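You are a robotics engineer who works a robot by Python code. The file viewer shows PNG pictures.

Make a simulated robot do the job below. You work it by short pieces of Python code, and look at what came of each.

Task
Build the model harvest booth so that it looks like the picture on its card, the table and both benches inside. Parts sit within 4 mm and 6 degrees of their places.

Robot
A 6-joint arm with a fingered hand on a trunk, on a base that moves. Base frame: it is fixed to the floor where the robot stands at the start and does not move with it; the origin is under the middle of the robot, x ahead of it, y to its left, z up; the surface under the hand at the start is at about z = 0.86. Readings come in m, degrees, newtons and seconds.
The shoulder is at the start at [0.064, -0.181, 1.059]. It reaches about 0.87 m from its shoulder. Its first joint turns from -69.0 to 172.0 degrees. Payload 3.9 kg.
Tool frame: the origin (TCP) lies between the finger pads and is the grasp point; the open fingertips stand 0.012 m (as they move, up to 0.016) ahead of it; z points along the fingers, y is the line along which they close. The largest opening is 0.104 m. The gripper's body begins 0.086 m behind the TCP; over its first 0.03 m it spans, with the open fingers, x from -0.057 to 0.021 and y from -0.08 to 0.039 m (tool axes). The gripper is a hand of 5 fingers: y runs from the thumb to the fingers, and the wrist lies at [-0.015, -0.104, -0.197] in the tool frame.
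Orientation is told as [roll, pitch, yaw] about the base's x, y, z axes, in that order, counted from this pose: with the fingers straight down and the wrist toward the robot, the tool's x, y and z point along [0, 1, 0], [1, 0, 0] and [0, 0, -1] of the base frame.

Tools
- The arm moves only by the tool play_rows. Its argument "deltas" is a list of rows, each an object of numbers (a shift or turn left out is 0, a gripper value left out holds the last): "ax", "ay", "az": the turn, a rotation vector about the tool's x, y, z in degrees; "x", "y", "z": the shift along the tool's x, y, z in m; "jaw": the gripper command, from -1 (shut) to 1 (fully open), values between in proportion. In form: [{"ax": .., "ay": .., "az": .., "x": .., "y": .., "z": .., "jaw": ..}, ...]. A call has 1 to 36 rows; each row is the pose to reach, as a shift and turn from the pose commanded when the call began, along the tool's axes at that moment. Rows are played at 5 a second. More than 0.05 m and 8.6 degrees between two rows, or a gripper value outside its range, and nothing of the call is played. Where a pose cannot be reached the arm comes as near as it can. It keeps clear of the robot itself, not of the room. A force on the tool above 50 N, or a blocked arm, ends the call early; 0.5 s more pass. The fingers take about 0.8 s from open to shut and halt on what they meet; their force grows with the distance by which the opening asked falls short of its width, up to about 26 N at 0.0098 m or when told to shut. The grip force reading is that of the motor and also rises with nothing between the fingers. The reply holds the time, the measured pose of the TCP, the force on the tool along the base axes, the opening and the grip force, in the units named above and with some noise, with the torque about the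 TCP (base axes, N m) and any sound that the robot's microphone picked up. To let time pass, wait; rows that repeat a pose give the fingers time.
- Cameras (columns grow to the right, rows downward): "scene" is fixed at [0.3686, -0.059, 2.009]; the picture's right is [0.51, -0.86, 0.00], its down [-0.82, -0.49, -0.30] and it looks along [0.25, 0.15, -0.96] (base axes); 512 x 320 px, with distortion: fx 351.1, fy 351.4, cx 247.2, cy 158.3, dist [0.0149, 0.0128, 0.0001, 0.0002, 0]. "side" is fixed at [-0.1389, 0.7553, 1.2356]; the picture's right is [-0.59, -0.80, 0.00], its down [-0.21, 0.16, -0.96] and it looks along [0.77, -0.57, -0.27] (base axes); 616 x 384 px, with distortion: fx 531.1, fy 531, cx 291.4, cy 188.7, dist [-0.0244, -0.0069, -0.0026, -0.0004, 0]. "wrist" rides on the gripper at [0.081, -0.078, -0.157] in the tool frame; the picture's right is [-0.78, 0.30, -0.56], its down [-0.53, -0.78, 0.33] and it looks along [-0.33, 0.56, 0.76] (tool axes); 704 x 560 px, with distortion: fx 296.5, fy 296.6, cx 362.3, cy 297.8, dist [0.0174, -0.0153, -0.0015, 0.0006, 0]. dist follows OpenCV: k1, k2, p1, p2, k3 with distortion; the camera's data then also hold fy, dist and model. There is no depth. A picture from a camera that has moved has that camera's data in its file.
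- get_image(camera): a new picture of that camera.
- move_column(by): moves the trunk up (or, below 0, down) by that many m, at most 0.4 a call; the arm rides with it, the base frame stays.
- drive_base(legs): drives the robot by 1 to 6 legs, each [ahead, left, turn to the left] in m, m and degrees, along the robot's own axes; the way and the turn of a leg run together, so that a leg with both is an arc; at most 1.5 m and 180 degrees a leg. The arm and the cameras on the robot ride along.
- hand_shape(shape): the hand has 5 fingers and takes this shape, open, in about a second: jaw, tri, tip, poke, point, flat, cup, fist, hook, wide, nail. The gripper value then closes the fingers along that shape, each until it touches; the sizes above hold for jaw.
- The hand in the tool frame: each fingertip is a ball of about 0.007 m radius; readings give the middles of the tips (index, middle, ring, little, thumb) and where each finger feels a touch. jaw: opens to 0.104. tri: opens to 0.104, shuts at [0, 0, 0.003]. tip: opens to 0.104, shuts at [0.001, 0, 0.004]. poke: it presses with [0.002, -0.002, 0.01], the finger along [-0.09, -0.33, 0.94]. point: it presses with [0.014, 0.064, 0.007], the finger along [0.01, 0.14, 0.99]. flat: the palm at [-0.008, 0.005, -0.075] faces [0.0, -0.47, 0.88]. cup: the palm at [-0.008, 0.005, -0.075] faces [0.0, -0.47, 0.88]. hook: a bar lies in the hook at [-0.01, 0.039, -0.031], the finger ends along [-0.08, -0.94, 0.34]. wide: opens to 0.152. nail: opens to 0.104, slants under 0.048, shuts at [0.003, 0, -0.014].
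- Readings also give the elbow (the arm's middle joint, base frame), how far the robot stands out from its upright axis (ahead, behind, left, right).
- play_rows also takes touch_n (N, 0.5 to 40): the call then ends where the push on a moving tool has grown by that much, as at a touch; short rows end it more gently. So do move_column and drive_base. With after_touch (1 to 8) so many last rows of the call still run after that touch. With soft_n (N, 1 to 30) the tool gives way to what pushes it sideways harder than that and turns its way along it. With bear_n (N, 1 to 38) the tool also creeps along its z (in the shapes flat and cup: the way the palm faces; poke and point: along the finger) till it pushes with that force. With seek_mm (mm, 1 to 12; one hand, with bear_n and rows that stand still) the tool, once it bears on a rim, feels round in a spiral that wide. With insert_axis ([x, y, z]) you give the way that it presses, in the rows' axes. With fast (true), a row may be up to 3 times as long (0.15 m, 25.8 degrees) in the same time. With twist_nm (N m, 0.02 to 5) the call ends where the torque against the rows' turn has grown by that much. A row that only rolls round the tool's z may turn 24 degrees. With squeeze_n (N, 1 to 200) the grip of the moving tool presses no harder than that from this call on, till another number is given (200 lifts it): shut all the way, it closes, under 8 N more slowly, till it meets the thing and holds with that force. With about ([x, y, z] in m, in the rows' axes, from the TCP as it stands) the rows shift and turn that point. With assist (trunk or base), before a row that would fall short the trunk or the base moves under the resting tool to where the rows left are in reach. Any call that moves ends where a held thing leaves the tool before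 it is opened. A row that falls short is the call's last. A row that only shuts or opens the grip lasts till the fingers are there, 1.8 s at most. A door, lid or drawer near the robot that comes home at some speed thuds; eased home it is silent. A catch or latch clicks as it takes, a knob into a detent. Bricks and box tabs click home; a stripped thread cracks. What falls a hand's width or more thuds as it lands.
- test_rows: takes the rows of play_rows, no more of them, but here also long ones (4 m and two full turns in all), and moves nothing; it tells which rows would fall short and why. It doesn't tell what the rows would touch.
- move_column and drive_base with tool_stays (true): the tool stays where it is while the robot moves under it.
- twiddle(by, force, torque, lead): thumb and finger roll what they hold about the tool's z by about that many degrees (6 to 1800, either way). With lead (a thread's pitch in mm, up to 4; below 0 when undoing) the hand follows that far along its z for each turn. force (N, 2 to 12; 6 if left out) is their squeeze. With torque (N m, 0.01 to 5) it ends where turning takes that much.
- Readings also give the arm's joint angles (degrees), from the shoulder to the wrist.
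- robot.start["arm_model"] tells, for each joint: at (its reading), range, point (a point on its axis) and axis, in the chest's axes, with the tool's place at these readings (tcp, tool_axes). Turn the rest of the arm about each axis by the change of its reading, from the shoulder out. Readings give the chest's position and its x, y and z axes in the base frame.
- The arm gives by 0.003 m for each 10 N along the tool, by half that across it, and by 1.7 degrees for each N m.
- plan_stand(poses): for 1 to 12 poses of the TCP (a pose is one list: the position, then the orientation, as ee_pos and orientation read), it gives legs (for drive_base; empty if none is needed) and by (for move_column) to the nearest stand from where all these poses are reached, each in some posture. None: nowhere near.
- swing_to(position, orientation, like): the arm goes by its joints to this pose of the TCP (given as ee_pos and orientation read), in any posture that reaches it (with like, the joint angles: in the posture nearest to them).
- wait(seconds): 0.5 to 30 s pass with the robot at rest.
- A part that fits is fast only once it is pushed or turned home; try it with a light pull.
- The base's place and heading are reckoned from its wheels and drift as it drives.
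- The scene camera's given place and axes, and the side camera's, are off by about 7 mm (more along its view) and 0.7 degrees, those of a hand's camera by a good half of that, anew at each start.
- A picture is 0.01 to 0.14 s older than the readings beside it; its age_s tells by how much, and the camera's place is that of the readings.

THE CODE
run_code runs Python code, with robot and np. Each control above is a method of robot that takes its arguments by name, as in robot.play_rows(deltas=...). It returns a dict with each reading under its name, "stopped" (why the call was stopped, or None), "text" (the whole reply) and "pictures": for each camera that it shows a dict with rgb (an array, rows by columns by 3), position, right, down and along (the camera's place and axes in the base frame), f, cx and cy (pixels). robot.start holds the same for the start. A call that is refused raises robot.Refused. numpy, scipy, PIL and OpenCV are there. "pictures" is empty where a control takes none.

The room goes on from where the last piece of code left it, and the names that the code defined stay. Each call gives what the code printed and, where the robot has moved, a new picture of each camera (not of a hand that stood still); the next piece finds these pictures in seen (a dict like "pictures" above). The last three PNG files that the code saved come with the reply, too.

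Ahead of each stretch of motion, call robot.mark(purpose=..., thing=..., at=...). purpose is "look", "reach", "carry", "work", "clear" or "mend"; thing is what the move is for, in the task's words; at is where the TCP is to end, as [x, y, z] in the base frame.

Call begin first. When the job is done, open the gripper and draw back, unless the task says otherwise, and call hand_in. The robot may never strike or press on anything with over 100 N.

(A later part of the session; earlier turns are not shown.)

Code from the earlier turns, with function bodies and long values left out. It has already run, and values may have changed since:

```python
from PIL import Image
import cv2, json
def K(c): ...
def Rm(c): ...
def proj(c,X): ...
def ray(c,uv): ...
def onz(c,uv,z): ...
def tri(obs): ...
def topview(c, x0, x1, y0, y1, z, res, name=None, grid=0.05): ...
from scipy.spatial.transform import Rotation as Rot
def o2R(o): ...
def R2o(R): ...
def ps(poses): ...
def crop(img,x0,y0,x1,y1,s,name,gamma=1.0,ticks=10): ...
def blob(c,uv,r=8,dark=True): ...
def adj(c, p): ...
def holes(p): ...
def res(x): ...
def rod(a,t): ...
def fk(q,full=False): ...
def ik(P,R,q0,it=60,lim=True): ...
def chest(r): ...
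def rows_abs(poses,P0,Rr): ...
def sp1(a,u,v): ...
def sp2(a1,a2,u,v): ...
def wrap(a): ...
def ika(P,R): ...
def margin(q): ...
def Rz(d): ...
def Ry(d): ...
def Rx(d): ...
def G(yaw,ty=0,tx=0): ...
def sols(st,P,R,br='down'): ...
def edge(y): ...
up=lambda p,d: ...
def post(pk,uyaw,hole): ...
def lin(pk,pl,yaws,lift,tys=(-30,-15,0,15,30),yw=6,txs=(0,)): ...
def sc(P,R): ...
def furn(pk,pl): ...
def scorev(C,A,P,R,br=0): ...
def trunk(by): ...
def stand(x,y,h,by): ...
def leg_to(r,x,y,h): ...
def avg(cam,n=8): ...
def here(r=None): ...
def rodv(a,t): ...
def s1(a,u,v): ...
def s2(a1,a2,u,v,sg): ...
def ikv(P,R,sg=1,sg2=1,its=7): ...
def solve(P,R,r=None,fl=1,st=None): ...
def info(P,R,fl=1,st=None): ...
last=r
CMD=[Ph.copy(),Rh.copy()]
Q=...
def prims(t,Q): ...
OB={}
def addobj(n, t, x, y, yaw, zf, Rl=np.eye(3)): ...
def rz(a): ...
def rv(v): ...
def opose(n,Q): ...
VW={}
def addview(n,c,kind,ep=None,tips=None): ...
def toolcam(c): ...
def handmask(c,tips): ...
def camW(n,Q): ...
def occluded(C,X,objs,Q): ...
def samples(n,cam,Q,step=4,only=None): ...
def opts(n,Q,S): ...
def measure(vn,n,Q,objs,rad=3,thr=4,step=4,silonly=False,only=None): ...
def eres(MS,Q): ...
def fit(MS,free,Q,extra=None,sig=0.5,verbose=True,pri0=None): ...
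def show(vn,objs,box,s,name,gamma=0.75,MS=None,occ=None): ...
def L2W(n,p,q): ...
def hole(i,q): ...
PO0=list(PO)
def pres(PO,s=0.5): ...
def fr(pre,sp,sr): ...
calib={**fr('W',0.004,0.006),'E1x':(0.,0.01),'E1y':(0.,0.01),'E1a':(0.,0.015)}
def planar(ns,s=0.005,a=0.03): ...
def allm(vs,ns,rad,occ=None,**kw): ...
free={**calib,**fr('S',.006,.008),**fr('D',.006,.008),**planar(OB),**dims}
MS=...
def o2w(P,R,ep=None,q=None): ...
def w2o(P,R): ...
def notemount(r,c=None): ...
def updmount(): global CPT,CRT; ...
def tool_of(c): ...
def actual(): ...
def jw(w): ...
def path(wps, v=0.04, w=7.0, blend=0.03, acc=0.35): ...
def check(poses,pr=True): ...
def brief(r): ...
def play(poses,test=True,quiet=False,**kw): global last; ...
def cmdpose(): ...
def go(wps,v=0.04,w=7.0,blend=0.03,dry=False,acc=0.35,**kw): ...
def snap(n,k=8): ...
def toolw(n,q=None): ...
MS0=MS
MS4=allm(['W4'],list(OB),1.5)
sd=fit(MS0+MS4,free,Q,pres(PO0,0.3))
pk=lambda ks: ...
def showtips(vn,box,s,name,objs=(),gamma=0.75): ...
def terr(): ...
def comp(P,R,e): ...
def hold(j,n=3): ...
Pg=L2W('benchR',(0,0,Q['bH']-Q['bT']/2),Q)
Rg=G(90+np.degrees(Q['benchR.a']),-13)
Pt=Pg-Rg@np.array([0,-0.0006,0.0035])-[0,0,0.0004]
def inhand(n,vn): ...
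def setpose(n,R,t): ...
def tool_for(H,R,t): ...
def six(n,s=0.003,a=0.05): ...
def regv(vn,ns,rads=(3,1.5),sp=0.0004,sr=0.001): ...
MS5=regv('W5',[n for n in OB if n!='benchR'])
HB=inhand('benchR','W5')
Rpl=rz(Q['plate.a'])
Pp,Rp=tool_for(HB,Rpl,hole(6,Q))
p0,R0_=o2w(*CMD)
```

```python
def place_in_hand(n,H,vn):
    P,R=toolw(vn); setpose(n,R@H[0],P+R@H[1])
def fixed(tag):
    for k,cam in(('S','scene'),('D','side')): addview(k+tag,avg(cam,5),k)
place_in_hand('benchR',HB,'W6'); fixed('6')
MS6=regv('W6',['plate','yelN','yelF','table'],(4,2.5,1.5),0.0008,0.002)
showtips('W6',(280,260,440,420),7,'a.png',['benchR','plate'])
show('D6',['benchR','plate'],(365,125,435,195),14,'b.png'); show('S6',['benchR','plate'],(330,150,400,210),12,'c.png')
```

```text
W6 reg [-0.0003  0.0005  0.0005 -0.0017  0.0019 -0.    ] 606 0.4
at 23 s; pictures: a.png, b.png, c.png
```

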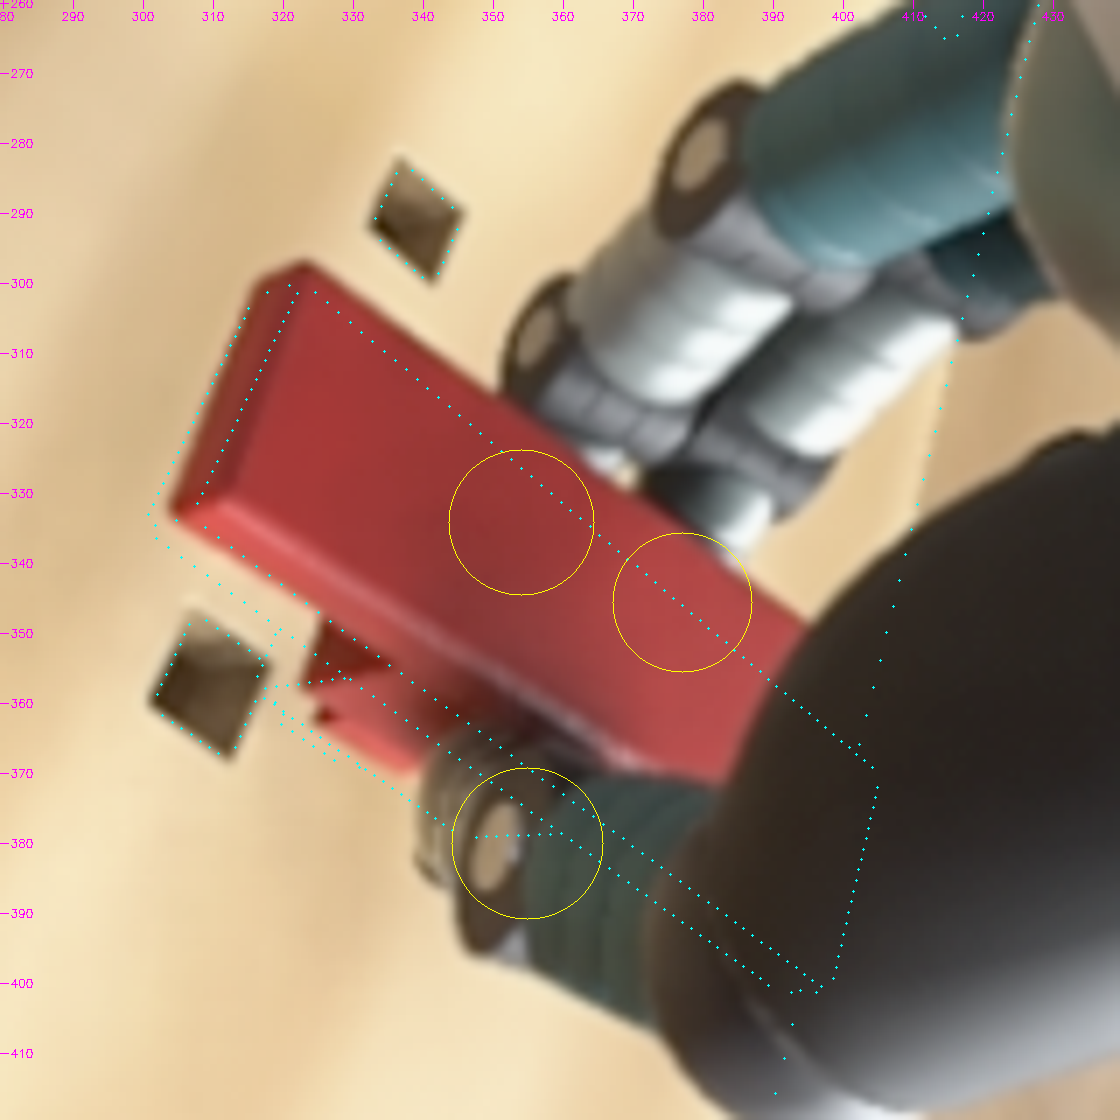

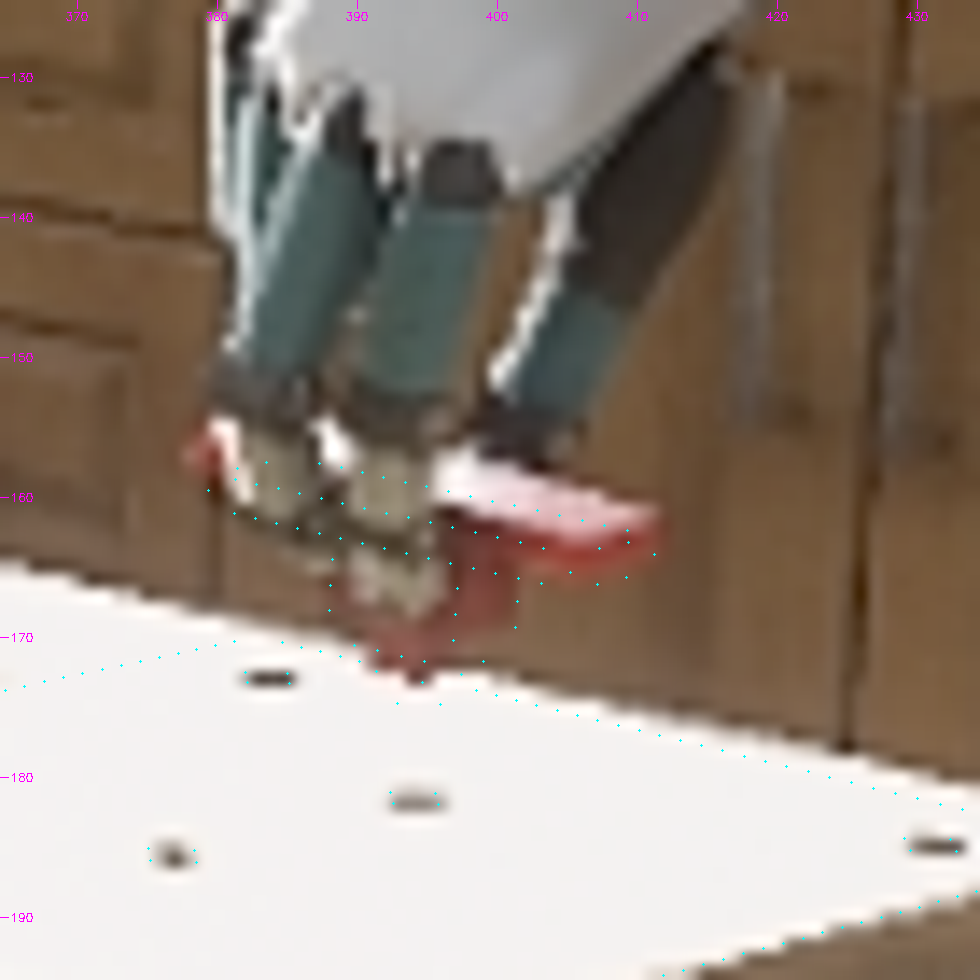

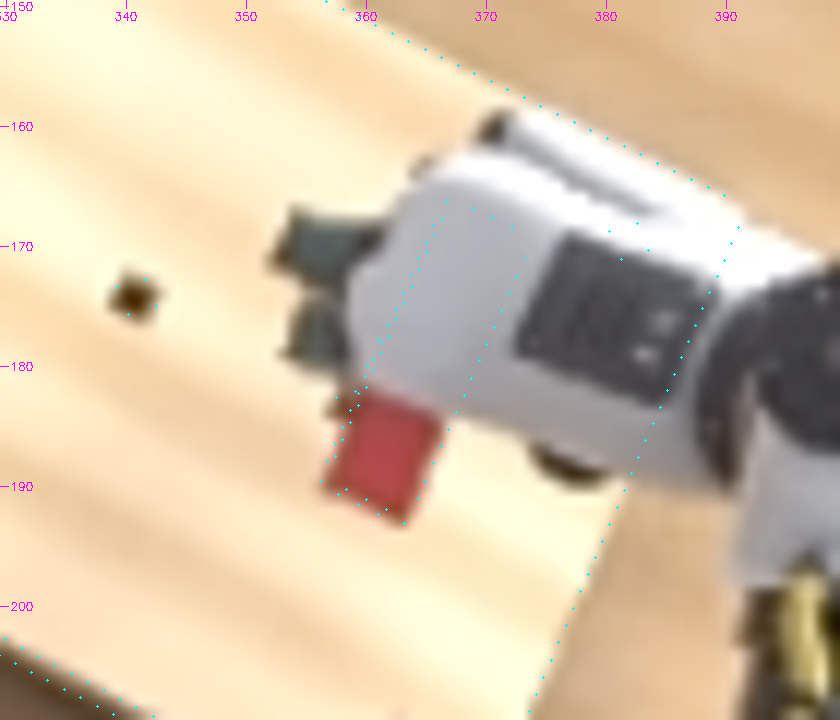

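```python
def strip(MS,names): return [m for m in MS if m['o'] not in names]
GM=strip(MS0+MS4+MS5+MS6,['benchR','benchL'])
free={k:v for k,v in free.items() if not k.startswith('bench') and k not in('bL','bW','bT','bH','bpL','bpW')}
for v in('W5','W6'): free.update(fr(v+':',0.0003,0.0008))
sd=fit(GM,free,Q,pres(PO0,0.3))
MS6=allm(['W6'],['plate','yelN','yelF','table'],2,step=3); GM=strip(MS0+MS4+MS5+MS6,['benchR','benchL']); sd=fit(GM,free,Q,pres(PO0,0.3))
pk(list(calib)+['zt','zp','zr','plate.x','plate.y','plate.a','hh','pL','pW']); print(np.array([sd[k] for k in calib]))
for v in('W0','W1','W2','W3','W4','W5','W6'): print(v,np.array([Q['%s:%d'%(v,i)] for i in range(6)]),np.median(np.abs(np.concatenate(eres([m for m in GM if m['v']==v],Q)))).round(2))
def thumbmask(vn):
    tips=np.array(VW[vn]['tips']); c=VW[vn]['c']; m=handmask(c,None); U=proj(toolcam(c),tips)
    p=np.array([(u+r*np.cos(t),v+r*np.sin(t)) for (u,v),r in [(U[4]+(-3,-2),17),((430,365),48)] for t in np.arange(0,6.28,.3)]); cv2.fillConvexPoly(m,cv2.convexHull(p.astype(np.int32)),1)
    return m
VW['W6']['mask']=thumbmask('W6')
place_in_hand('benchR',HB,'W6'); Q['benchR.z']+=0.004
for rad in (4,3,2,1.5):
    M_=allm(['W6'],['benchR'],rad,step=2,silonly=rad>2)+allm(['S6','D6'],['benchR'],1,step=2,silonly=True)
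    for m in M_:
        if m['v']!='W6': m['w']*=0.3
    sd=fit(M_,{**six('benchR'),'bW':.0005,'bT':.0005,'tenL':.001,'bpL':.0005,'bpW':.0005},Q)
R_,t_=opose('benchR',Q); print(t_,Rot.from_matrix(R_).as_euler('xyz',degrees=True),hole(6,Q),sd); pk(['bW','bT','tenL','bpL','bpW'])
showtips('W6',(280,260,440,420),7,'a.png',['benchR','plate'])
show('D6',['benchR','plate'],(365,125,435,195),14,'b.png')
```

```text
n 9375 med|e| 0.203 extra rms 0.46
n 9502 med|e| 0.205 extra rms 0.47
{'W0': -0.0022, 'W1': -0.0004, 'W2': 0.0009, 'W3': 0.0029, 'W4': 0.0055, 'W5': 0.0048, 'E1x': 0.0011, 'E1y': 0.0081, 'E1a': 0.013, 'zt': 0.8641, 'zp': 0.8759, 'zr': 0.8778, 'plate.x': 0.7735, 'plate.y': -0.192, 'plate.a': 0.0357, 'hh': 0.0062, 'pL': 0.1401, 'pW': 0.1049}
[0.0008 0.0006 0.0011 0.0008 0.0005 0.0008 0.0008 0.0008 0.0008]
W0 [-0.0001  0.      0.0001 -0.0004  0.0004  0.0004] 0.16
W1 [ 0.0001 -0.      0.     -0.0001  0.0001 -0.0003] 0.26
W2 [ 0.      0.     -0.      0.      0.0006  0.0003] 0.32
W3 [ 0.0004 -0.0003  0.0003 -0.     -0.0006 -0.0007] 0.14
W4 [ 0.0004  0.0001 -0.0006  0.0008 -0.0011  0.0002] 0.16
W5 [-0.0008  0.0001  0.0004  0.0012  0.0008  0.    ] 0.18
W6 [-0.      0.     -0.0002 -0.0008  0.0011  0.0001] 0.2
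n 110 med|e| 0.163 extra rms None
n 119 med|e| 0.119 extra rms None
n 157 med|e| 0.149 extra rms None
n 155 med|e| 0.138 extra rms None
[ 0.7786 -0.2596  0.9111] [-5.8939 -4.5172  4.2596] [ 0.7758 -0.2579  0.8759] {'benchR.x': np.float64(0.0006466678794547824), 'benchR.y': np.float64(0.0005043138937819647), 'benchR.z': np.float64(0.0008272477729498657), 'benchR.a': np.float64(0.008429793055576368), 'benchR.rx': np.float64(0.01252745952153203), 'benchR.ry': np.float64(0.011885026826360121), 'bW': np.float64(0.00016577698510360545), 'bT': np.float64(0.000243213704543967), 'tenL': np.float64(0.000726536773298505), 'bpL': np.float64(0.00033411201651546436), 'bpW': np.float64(0.00026134963163013705)}
{'bW': 0.0117, 'bT': 0.0074, 'tenL': 0.0096, 'bpL': 0.0154, 'bpW': 0.0104}
at 23 s; pictures: a.png, b.png
```

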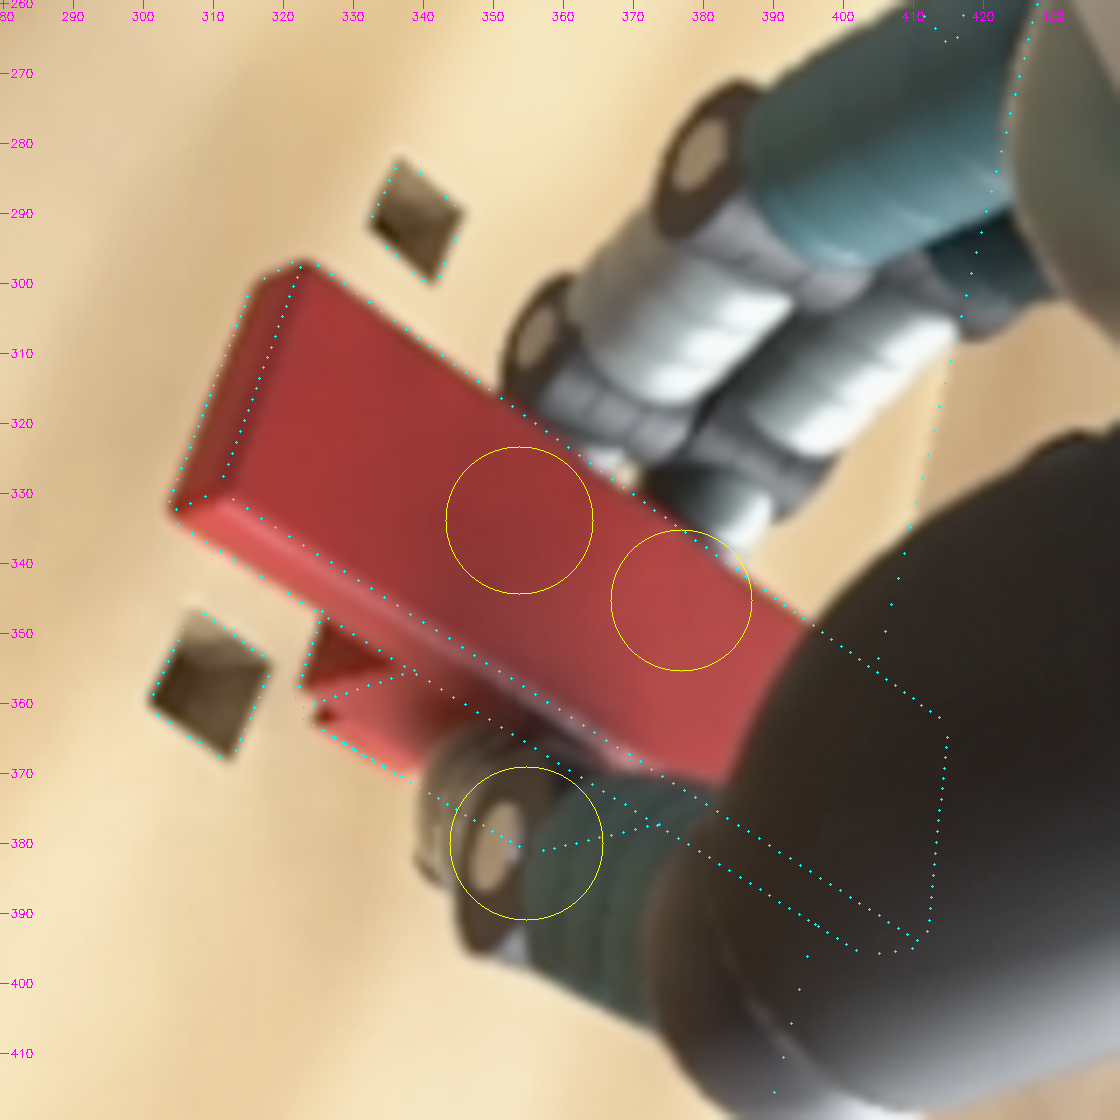

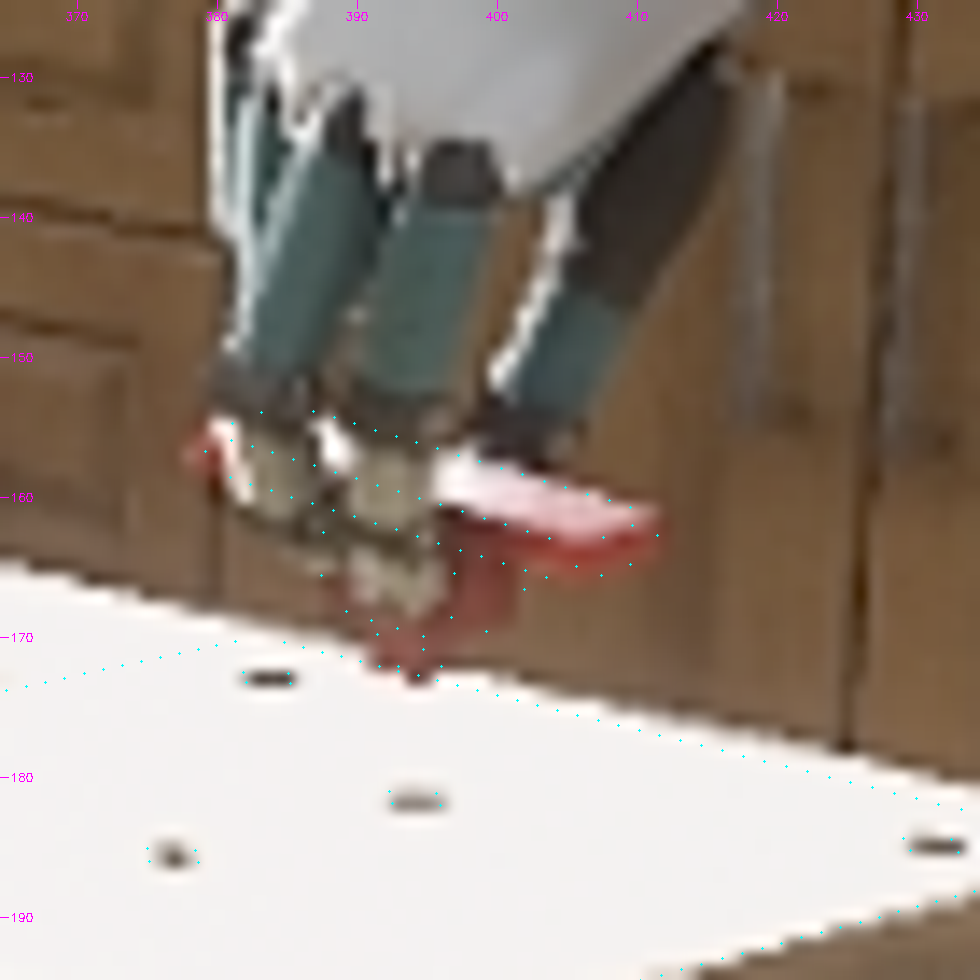

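```python
Q.update(bW=0.0119,bT=0.007,tenL=0.011,bpL=0.015,bpW=0.009,ten=0.0057,bL=0.0438,bH=0.027)
def lp(n,f): return lambda q:L2W(n,f(q),q)
n='benchR'
PB=[('W6',lp(n,lambda q:(-q['bL'],q['bW'],q['bH'])),(323,296.5)),('W6',lp(n,lambda q:(-q['bL'],q['bW'],q['bH']-q['bT'])),(316.5,299.5)),
 ('W6',lp(n,lambda q:(-q['bL'],-q['bW'],q['bH']-q['bT'])),(303.3,333)),('W6',lp(n,lambda q:(-q['bL'],-q['bW'],q['bH'])),(311.5,330)),
 ('W6',lp(n,lambda q:(-q['bpL'],-q['bpW'],0)),(322.3,358)),('W6',lp(n,lambda q:(-q['ten'],-q['ten'],-q['tenL'])),(324,362.7)),('W6',lp(n,lambda q:(q['ten'],-q['ten'],-q['tenL'])),(337,370.3))]
def rep(n,tgt=None):
    R_,t_=opose(n,Q); print(n,t_,Rot.from_matrix(R_).as_euler('xyz',degrees=True).round(2))
fit([],{**six(n),'tenL':.001},Q,pres(PB,0.3)); rep(n)
for rad in (1.5,1.2):
    M_=allm(['W6'],[n],rad,step=2)+allm(['S6','D6'],[n],1,step=2,silonly=True)
    for m in M_:
        if m['v']!='W6': m['w']*=0.3
    sd=fit(M_,{**six(n),'tenL':.001,'bpW':.0002,'bL':.0005},Q,pres(PB,0.3)); rep(n)
pk(['tenL','bpW','bL']); print(hole(6,Q),L2W(n,(0,0,-Q['tenL']),Q)); print(inhand(n,'W6'),sd)
showtips('W6',(280,260,440,420),7,'a.png',['benchR','plate'])
show('D6',['benchR','plate'],(365,125,435,195),14,'b.png')
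```

```text
n 0 med|e| None extra rms 1.15
benchR [ 0.7799 -0.2576  0.9085] [-4.94 -3.78  4.74]
n 156 med|e| 0.277 extra rms 1.43
benchR [ 0.7795 -0.258   0.9089] [-4.74 -3.85  4.65]
n 146 med|e| 0.214 extra rms 1.42
benchR [ 0.7793 -0.2581  0.909 ] [-4.82 -3.84  4.63]
{'tenL': 0.0105, 'bpW': 0.0086, 'bL': 0.0437}
[ 0.7758 -0.2579  0.8759] [ 0.7801 -0.259   0.8986]
(array([[-0.9868,  0.0507, -0.1538],
       [ 0.0384,  0.9959,  0.0822],
       [ 0.1574,  0.0752, -0.9847]]), array([0.0036, 0.0018, 0.0214])) {'benchR.x': np.float64(0.00028925851866116423), 'benchR.y': np.float64(0.00026632521089047856), 'benchR.z': np.float64(0.00037515544616765177), 'benchR.a': np.float64(0.004292870587118233), 'benchR.rx': np.float64(0.005509615071618023), 'benchR.ry': np.float64(0.006932956945990271), 'tenL': np.float64(0.0003373744095214531), 'bpW': np.float64(0.00013463321465658607), 'bL': np.float64(0.00026269661405220804)}
at 23 s; pictures: a.png, b.png
```

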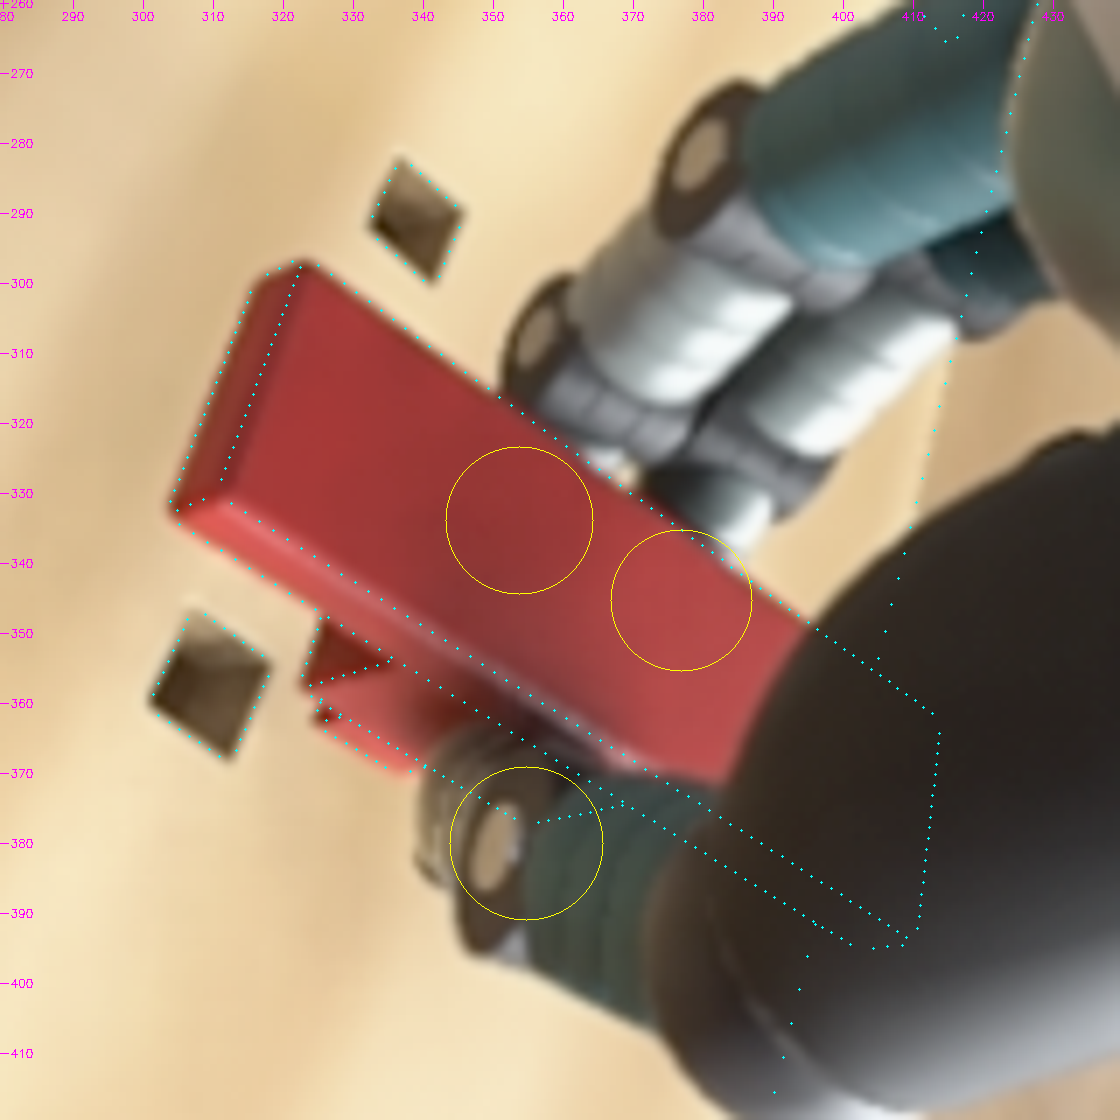

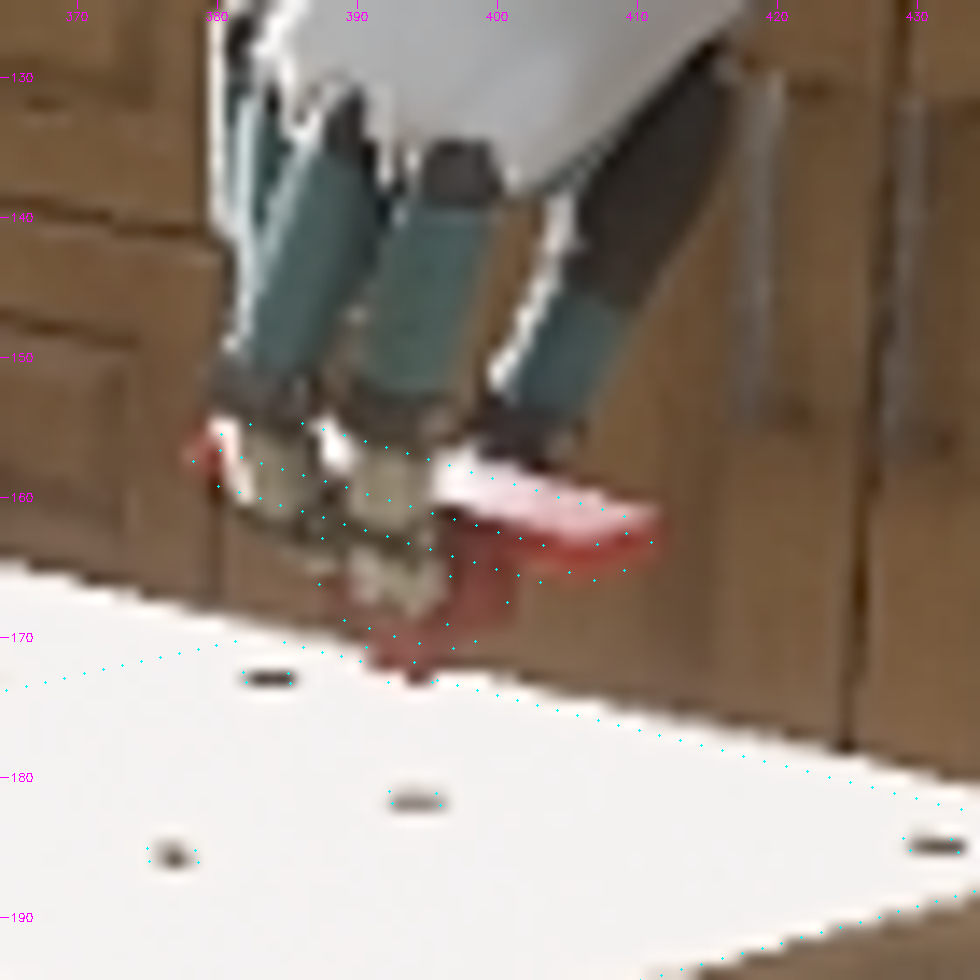

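```python
def toolc(vn,q=None):
    # tool pose in the world as the registered view implies it
    q=q or Q; v=VW[vn]; P,R=tool_of(v['c']); e=np.array([q['%s:%d'%(vn,i)] for i in range(6)]); cpos=v['c']['position']
    Qr=rv(e[3:]); return o2w(cpos+e[:3]+Qr@(P-cpos),Qr@R,v['ep'],q)
def inhand(n,vn):
    P,R=toolc(vn); Ro,to=opose(n,Q); return R.T@Ro,R.T@(to-P)
def place_in_hand(n,H,vn):
    P,R=toolc(vn); setpose(n,R@H[0],P+R@H[1])
def verr(vn):
    pa,Ra=toolc(vn); pc,Rc=o2w(*CMD); return pa-pc,Ra@Rc.T
HB=inhand('benchR','W6'); Rpl=rz(Q['plate.a'])
Pp,Rp=tool_for(HB,Rpl,hole(6,Q)+[0,0,Q['tenL']+0.003]); e=verr('W6'); print(e[0],Rot.from_matrix(e[1]).as_rotvec(degrees=True),R2o(Rp))
r=go([comp(Pp,Rp,e)],v=0.012,w=3)
snap('W7'); fixed('7'); VW['W7']['mask']=thumbmask('W7')
place_in_hand('benchR',HB,'W7')
MS7=regv('W7',['plate','yelN','yelF','table'],(3,1.5),0.0006,0.001)
place_in_hand('benchR',HB,'W7'); rep('benchR'); print(hole(6,Q))
showtips('W7',(280,280,400,400),9,'a.png',['benchR','plate'])
show('D7',['benchR','plate'],(365,135,425,195),14,'b.png')
```

```text
[ 0.0019 -0.0015  0.0001] [0.0068 0.1883 0.0753] [-8.8159 -4.6765 89.8505]
rows 5 margin 31 slack 0.020 elbow z 1.138 max dq 4 err 0.0000 end q [ 42.  49.   0.  40.  76. -84. -92.]
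{'stopped': None, 'clock': 25.2, 'ee_pos': [0.7687, -0.2684, 0.91], 'orientation': [-9.0, -4.6, 89.0], 'ft_force': [-0.4, -0.7, 0.0], 'torque': [-0.02, 0.02, -0.02], 'gripper_width': 0.016, 'grasp_force': 14.8}
fingertips: [[0.0097, 0.0114, 0.003], [-0.0094, 0.0133, 0.0028], [-0.025, -0.0032, -0.0653], [-0.0373, -0.0048, -0.0704], [0.0002, -0.0161, 0.0026]]
touch: [[0.0086, 0.0069, 0.0025], [-0.0089, 0.0093, 0.0023], -, -, [0.0, -0.0107, -0.0004]]
joints allow a turn about the tool's z of: [200.0, 0.0]
W7 reg [ 0.0014 -0.0003 -0.0002 -0.0004  0.0006 -0.001 ] 574 0.18
benchR [ 0.776  -0.2573  0.889 ] [ 0.04 -0.24  1.87]
[ 0.7758 -0.2579  0.8759]
at 25 s; pictures: scene, wrist, side, a.png, b.png
```

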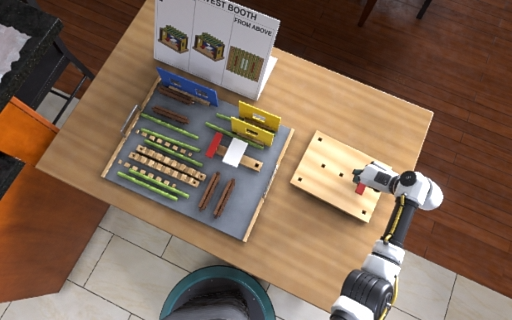

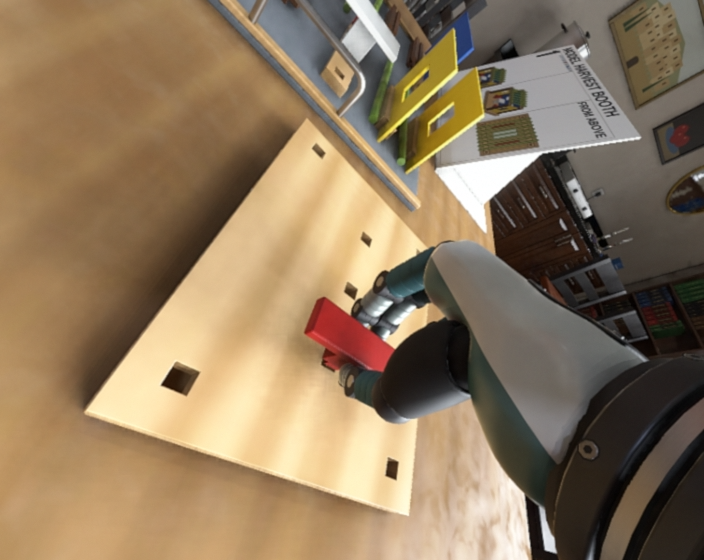

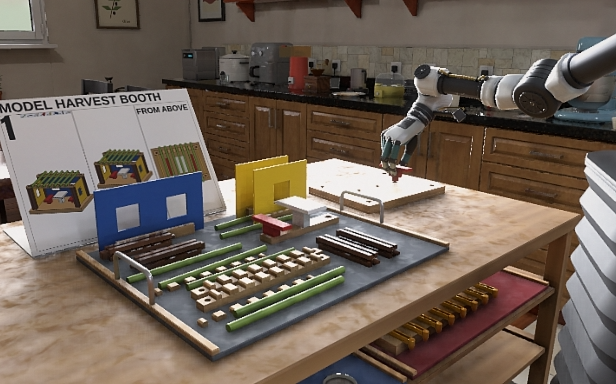

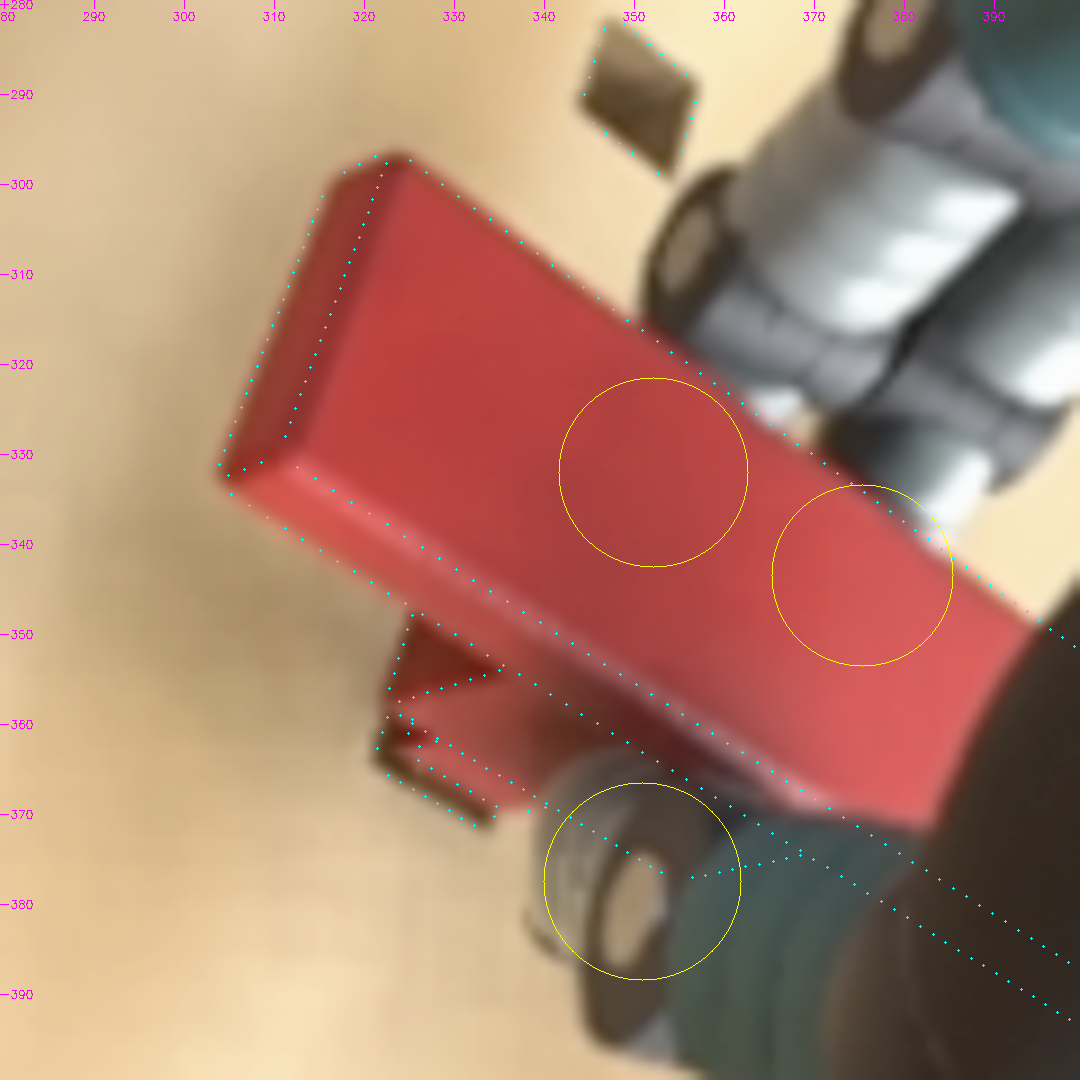

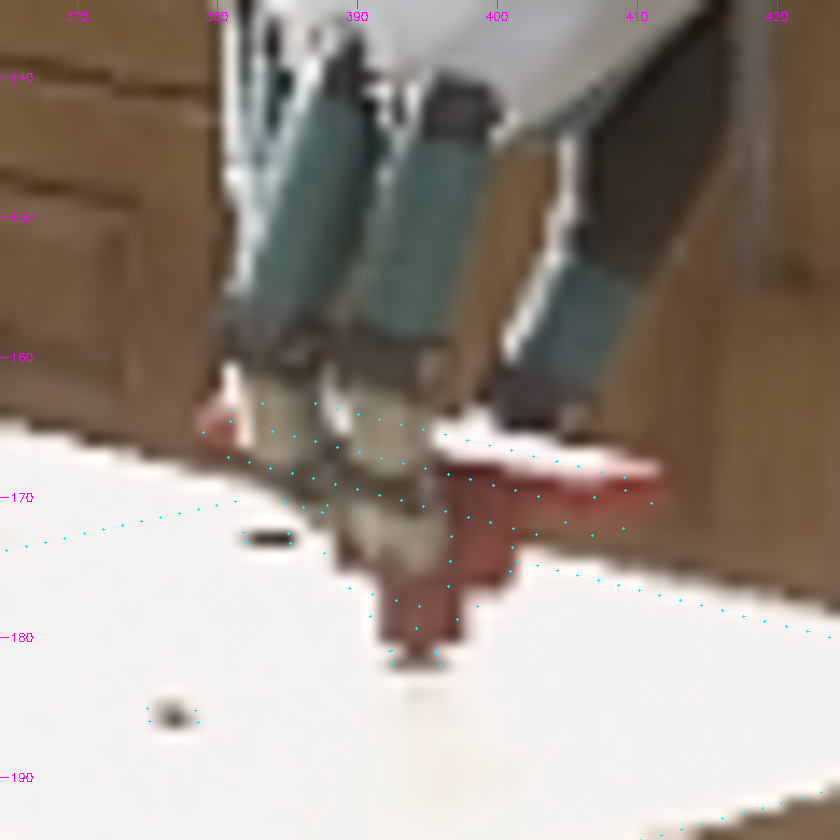

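```python
def down(d,dxy=(0,0),step=0.004,**kw):
    p0,R_=o2w(*CMD); n=max(1,int(np.ceil(abs(d)/step)))
    ps_=[(*w2o(p0+[dxy[0]*min(1,i),dxy[1]*min(1,i),-d*i/n],R_),None) for i in range(1,n+1)]
    return play(ps_,**kw)
z0=last['ee_pos'][2]
r=down(0.016,(-0.0002,-0.0004),step=0.003,touch_n=7)
print(z0-r['ee_pos'][2])
```

```text
{'stopped': None, 'clock': 26.7, 'ee_pos': [0.7688, -0.2699, 0.8966], 'orientation': [-9.1, -4.7, 89.0], 'ft_force': [1.1, 1.5, 3.2], 'torque': [0.0, -0.04, 0.01], 'gripper_width': 0.0163, 'grasp_force': 15.1}
fingertips: [[0.0097, 0.0114, 0.003], [-0.0094, 0.0133, 0.0028], [-0.025, -0.0032, -0.0653], [-0.0373, -0.0048, -0.0704], [-0.0003, -0.0143, 0.0016]]
touch: [[0.0085, 0.0076, 0.0027], [-0.0082, 0.0079, 0.0019], -, -, [0.0006, -0.0112, 0.0016]]
joints allow a turn about the tool's z of: [200.0, 0.0]
0.013400000000000079
at 27 s; pictures: scene, wrist, side
```

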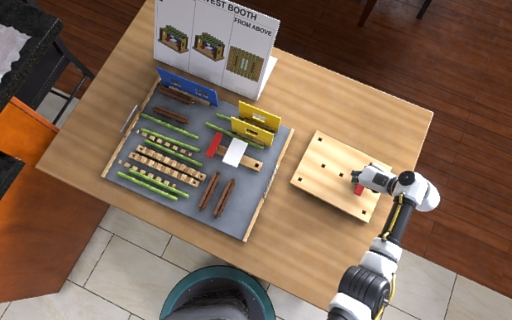

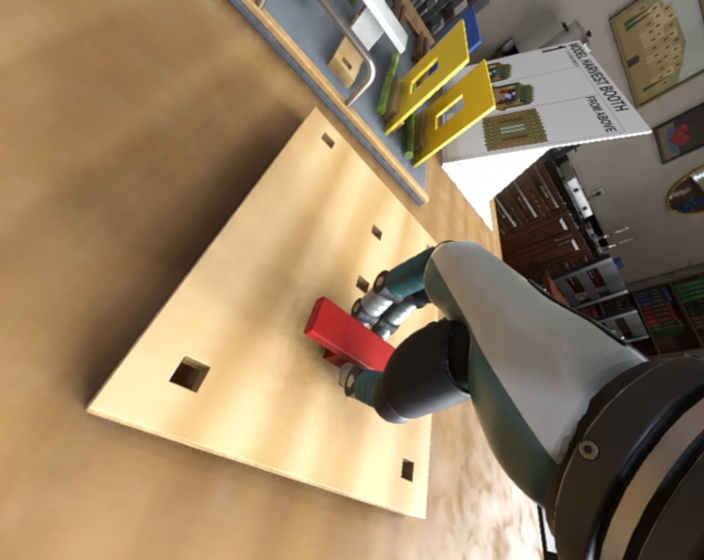

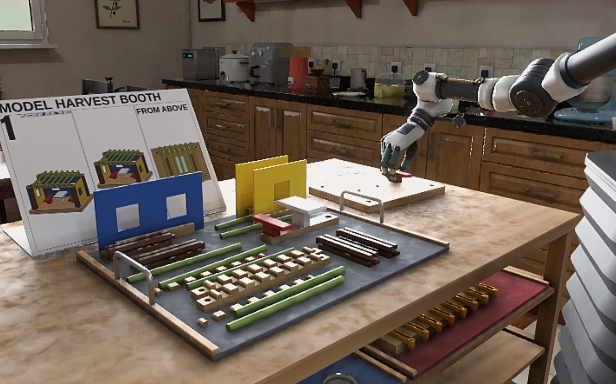

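```python
snap('W8'); VW['W8']['mask']=thumbmask('W8'); place_in_hand('benchR',HB,'W8')
MS8=regv('W8',['plate','yelN','yelF','table'],(3,1.5),0.0008,0.001); place_in_hand('benchR',HB,'W8')
for rad in (2,1.5):
    M_=allm(['W8'],['benchR'],rad,step=2,only=(0,1)); fit(M_,six('benchR',0.001,0.02),Q)
rep('benchR'); print(hole(6,Q))
showtips('W8',(280,280,400,400),9,'a.png',['benchR','plate'])
```

```text
W8 reg [ 0.0004 -0.0004 -0.001  -0.0016  0.0002 -0.0009] 580 0.19
n 110 med|e| 0.18 extra rms None
n 97 med|e| 0.119 extra rms None
benchR [ 0.7754 -0.258   0.8757] [ 1.02 -0.57  1.39]
[ 0.7758 -0.2579  0.8759]
at 27 s; pictures: a.png
```

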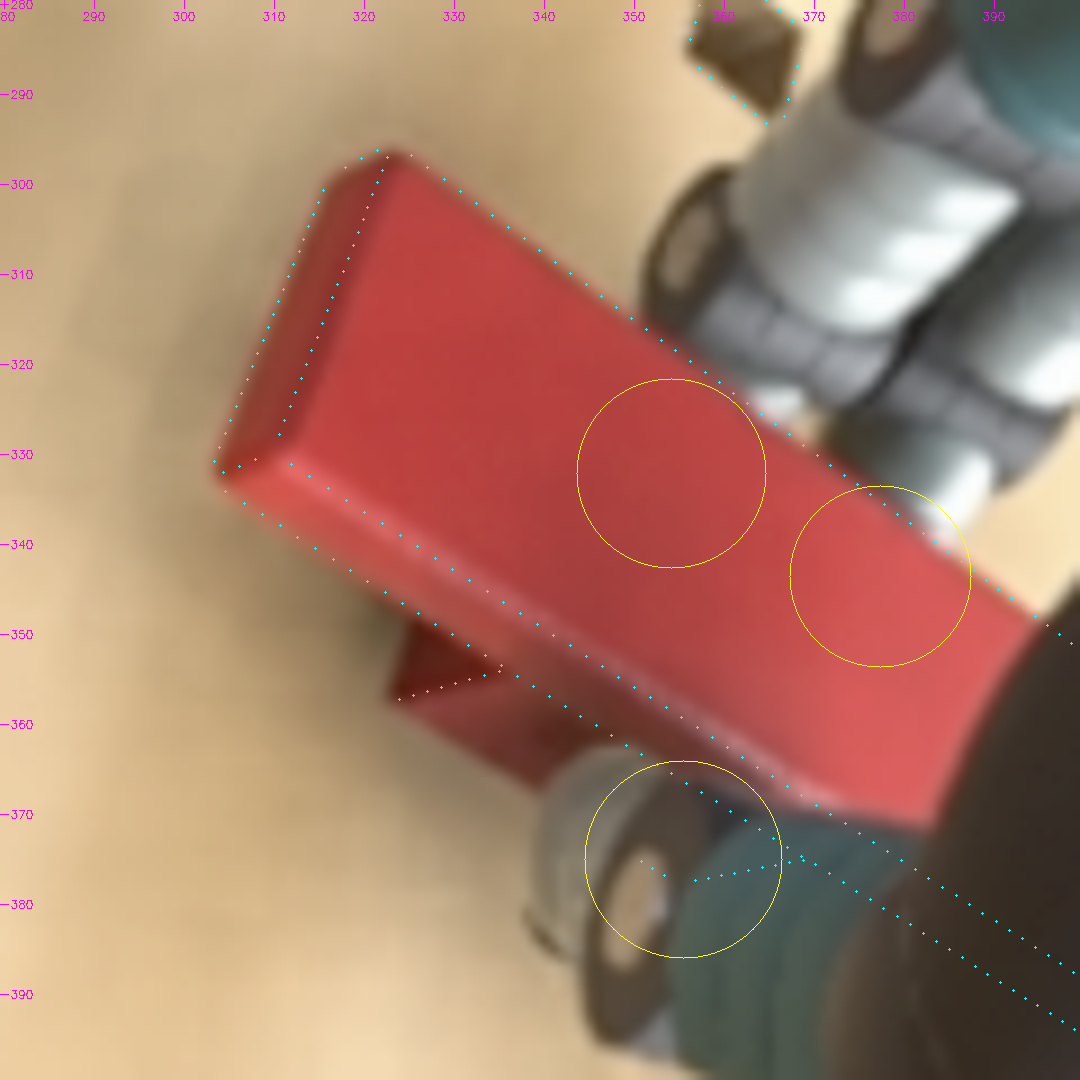

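```python
def infow(P,R,fl=1): return info(*w2o(P,R),fl)
for ty in (-4,-7,-10):
    print(ty,'pickL',infow(L2W('benchL',(0,0,0.027),Q),G(96.4,ty)),'| up',infow(L2W('benchL',(0,0,0.1),Q),G(96.4,ty)))
    print(ty,'plL',infow(hole(4,Q)+[0,0,.022],G(92,ty)),'| plT',infow(hole(5,Q)+[0,0,.044],G(92,ty)))
    print(ty,'pickT',infow(L2W('table',(0,0,0.045),Q),G(96.4,ty)))
setpose('benchR',rz(Q['plate.a']),hole(6,Q))
```

```text
-4 pickL q [ 56.  -4.   0.  41.  27. -73. -61.] m 19 slack 0.021 elbow [ 0.38 -0.04  1.13] | up q [ 57.  -4.   0.  52.  26. -84. -55.] m 19 slack 0.042 elbow [ 0.38 -0.04  1.13]
-4 plL q [ 54.  33.   0.  35.  55. -84. -84.] m 31 slack 0.014 elbow [ 0.46 -0.23  1.15] | plT q [ 52.  40.   0.  37.  60. -88. -86.] m 26 slack 0.016 elbow [ 0.46 -0.27  1.16]
-4 pickT q [ 46.   4.   0.  63.  33. -86. -58.] m 26 slack 0.066 elbow [ 0.38 -0.09  1.08]
-7 pickL q [ 53.  -4.   0.  46.  25. -73. -61.] m 18 slack 0.030 elbow [ 0.37 -0.04  1.11] | up q [ 55.  -5.   0.  57.  24. -84. -55.] m 18 slack 0.050 elbow [ 0.37 -0.04  1.12]
-7 plL q [ 47.  34.   0.  45.  58. -83. -81.] m 32 slack 0.029 elbow [ 0.45 -0.25  1.12] | plT q [ 45.  42.   0.  47.  64. -86. -83.] m 28 slack 0.031 elbow [ 0.45 -0.29  1.14]
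-7 pickT q [ 44.   3.   0.  67.  31. -85. -59.] m 25 slack 0.075 elbow [ 0.37 -0.1   1.07]
-10 pickL q [ 50.  -5.   0.  51.  23. -73. -61.] m 17 slack 0.039 elbow [ 0.36 -0.05  1.1 ] | up q [ 52.  -6.   0.  60.  21. -83. -56.] m 17 slack 0.058 elbow [ 0.36 -0.04  1.11]
-10 plL q [ 42.  35.   0.  53.  59. -81. -79.] m 34 slack 0.042 elbow [ 0.44 -0.26  1.11] | plT q [ 40.  43.   0.  54.  67. -84. -81.] m 31 slack 0.045 elbow [ 0.44 -0.31  1.12]
-10 pickT q [ 42.   2.   0.  70.  29. -84. -60.] m 25 slack 0.083 elbow [ 0.36 -0.1   1.06]
at 27 s; pictures: none, as the robot has not moved
```

```python
p0,R_=o2w(*CMD)
robot.mark(purpose="clear",thing="bench",at=(CMD[0]+[0,0,0.06]).tolist())
r=play([(CMD[0]+[0,0,0.0008],CMD[1],jw(0.039))],quiet=True)
Pg=L2W('benchL',(0,0,Q['bH']-Q['bT']/2),Q); Rg=G(90+np.degrees(Q['benchL.a']),-6); Pt=Pg-Rg@np.array([0,-0.001,0.0033])+[0,0,0.0005]
robot.mark(purpose="reach",thing="bench",at=w2o(Pt,Rg)[0].tolist())
r=go([(p0+[0,0,0.075],R_),(np.array([0.665,-0.04,0.985]),G(94,-8)),(Pt+[0,0,0.075],Rg),(Pt+[0,0,0.026],Rg)],v=0.04)
snap('W9'); MS9=regv('W9',['benchL','table','post1','post2','beam1','beam2','postB','postA','blue','yelN'],(3,1.5),0.0008,0.001)
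showtips('W9',(260,240,450,440),6,'a.png',['benchL','table']); print(verr('W9')[0],terr()[0])
```

```text
rows 18 margin 18 slack 0.021 elbow z 1.053 max dq 11 err 0.0000 end q [ 54.  -5.   0.  49.  25. -77. -58.]
{'stopped': None, 'clock': 33.0, 'ee_pos': [0.6399, 0.2171, 0.9323], 'orientation': [-5.7, -0.1, 95.7], 'ft_force': [-0.4, 0.3, 0.3], 'torque': [0.01, -0.01, 0.03], 'gripper_width': 0.0408, 'grasp_force': 0.1}
fingertips: [[0.0087, 0.0269, 0.0039], [-0.0088, 0.0274, 0.003], [-0.0244, -0.0069, -0.0555], [-0.036, -0.0073, -0.0624], [-0.0006, -0.0281, 0.0036]]
joints allow a turn about the tool's z of: [60.0, -10.0]
W9 reg [ 0.0002 -0.0003 -0.0011 -0.0008 -0.0009 -0.0014] 1383 0.27
[ 0.0019 -0.0008 -0.0005] [ 0.0014 -0.0003  0.0006]
at 33 s; pictures: scene, wrist, side, a.png
```

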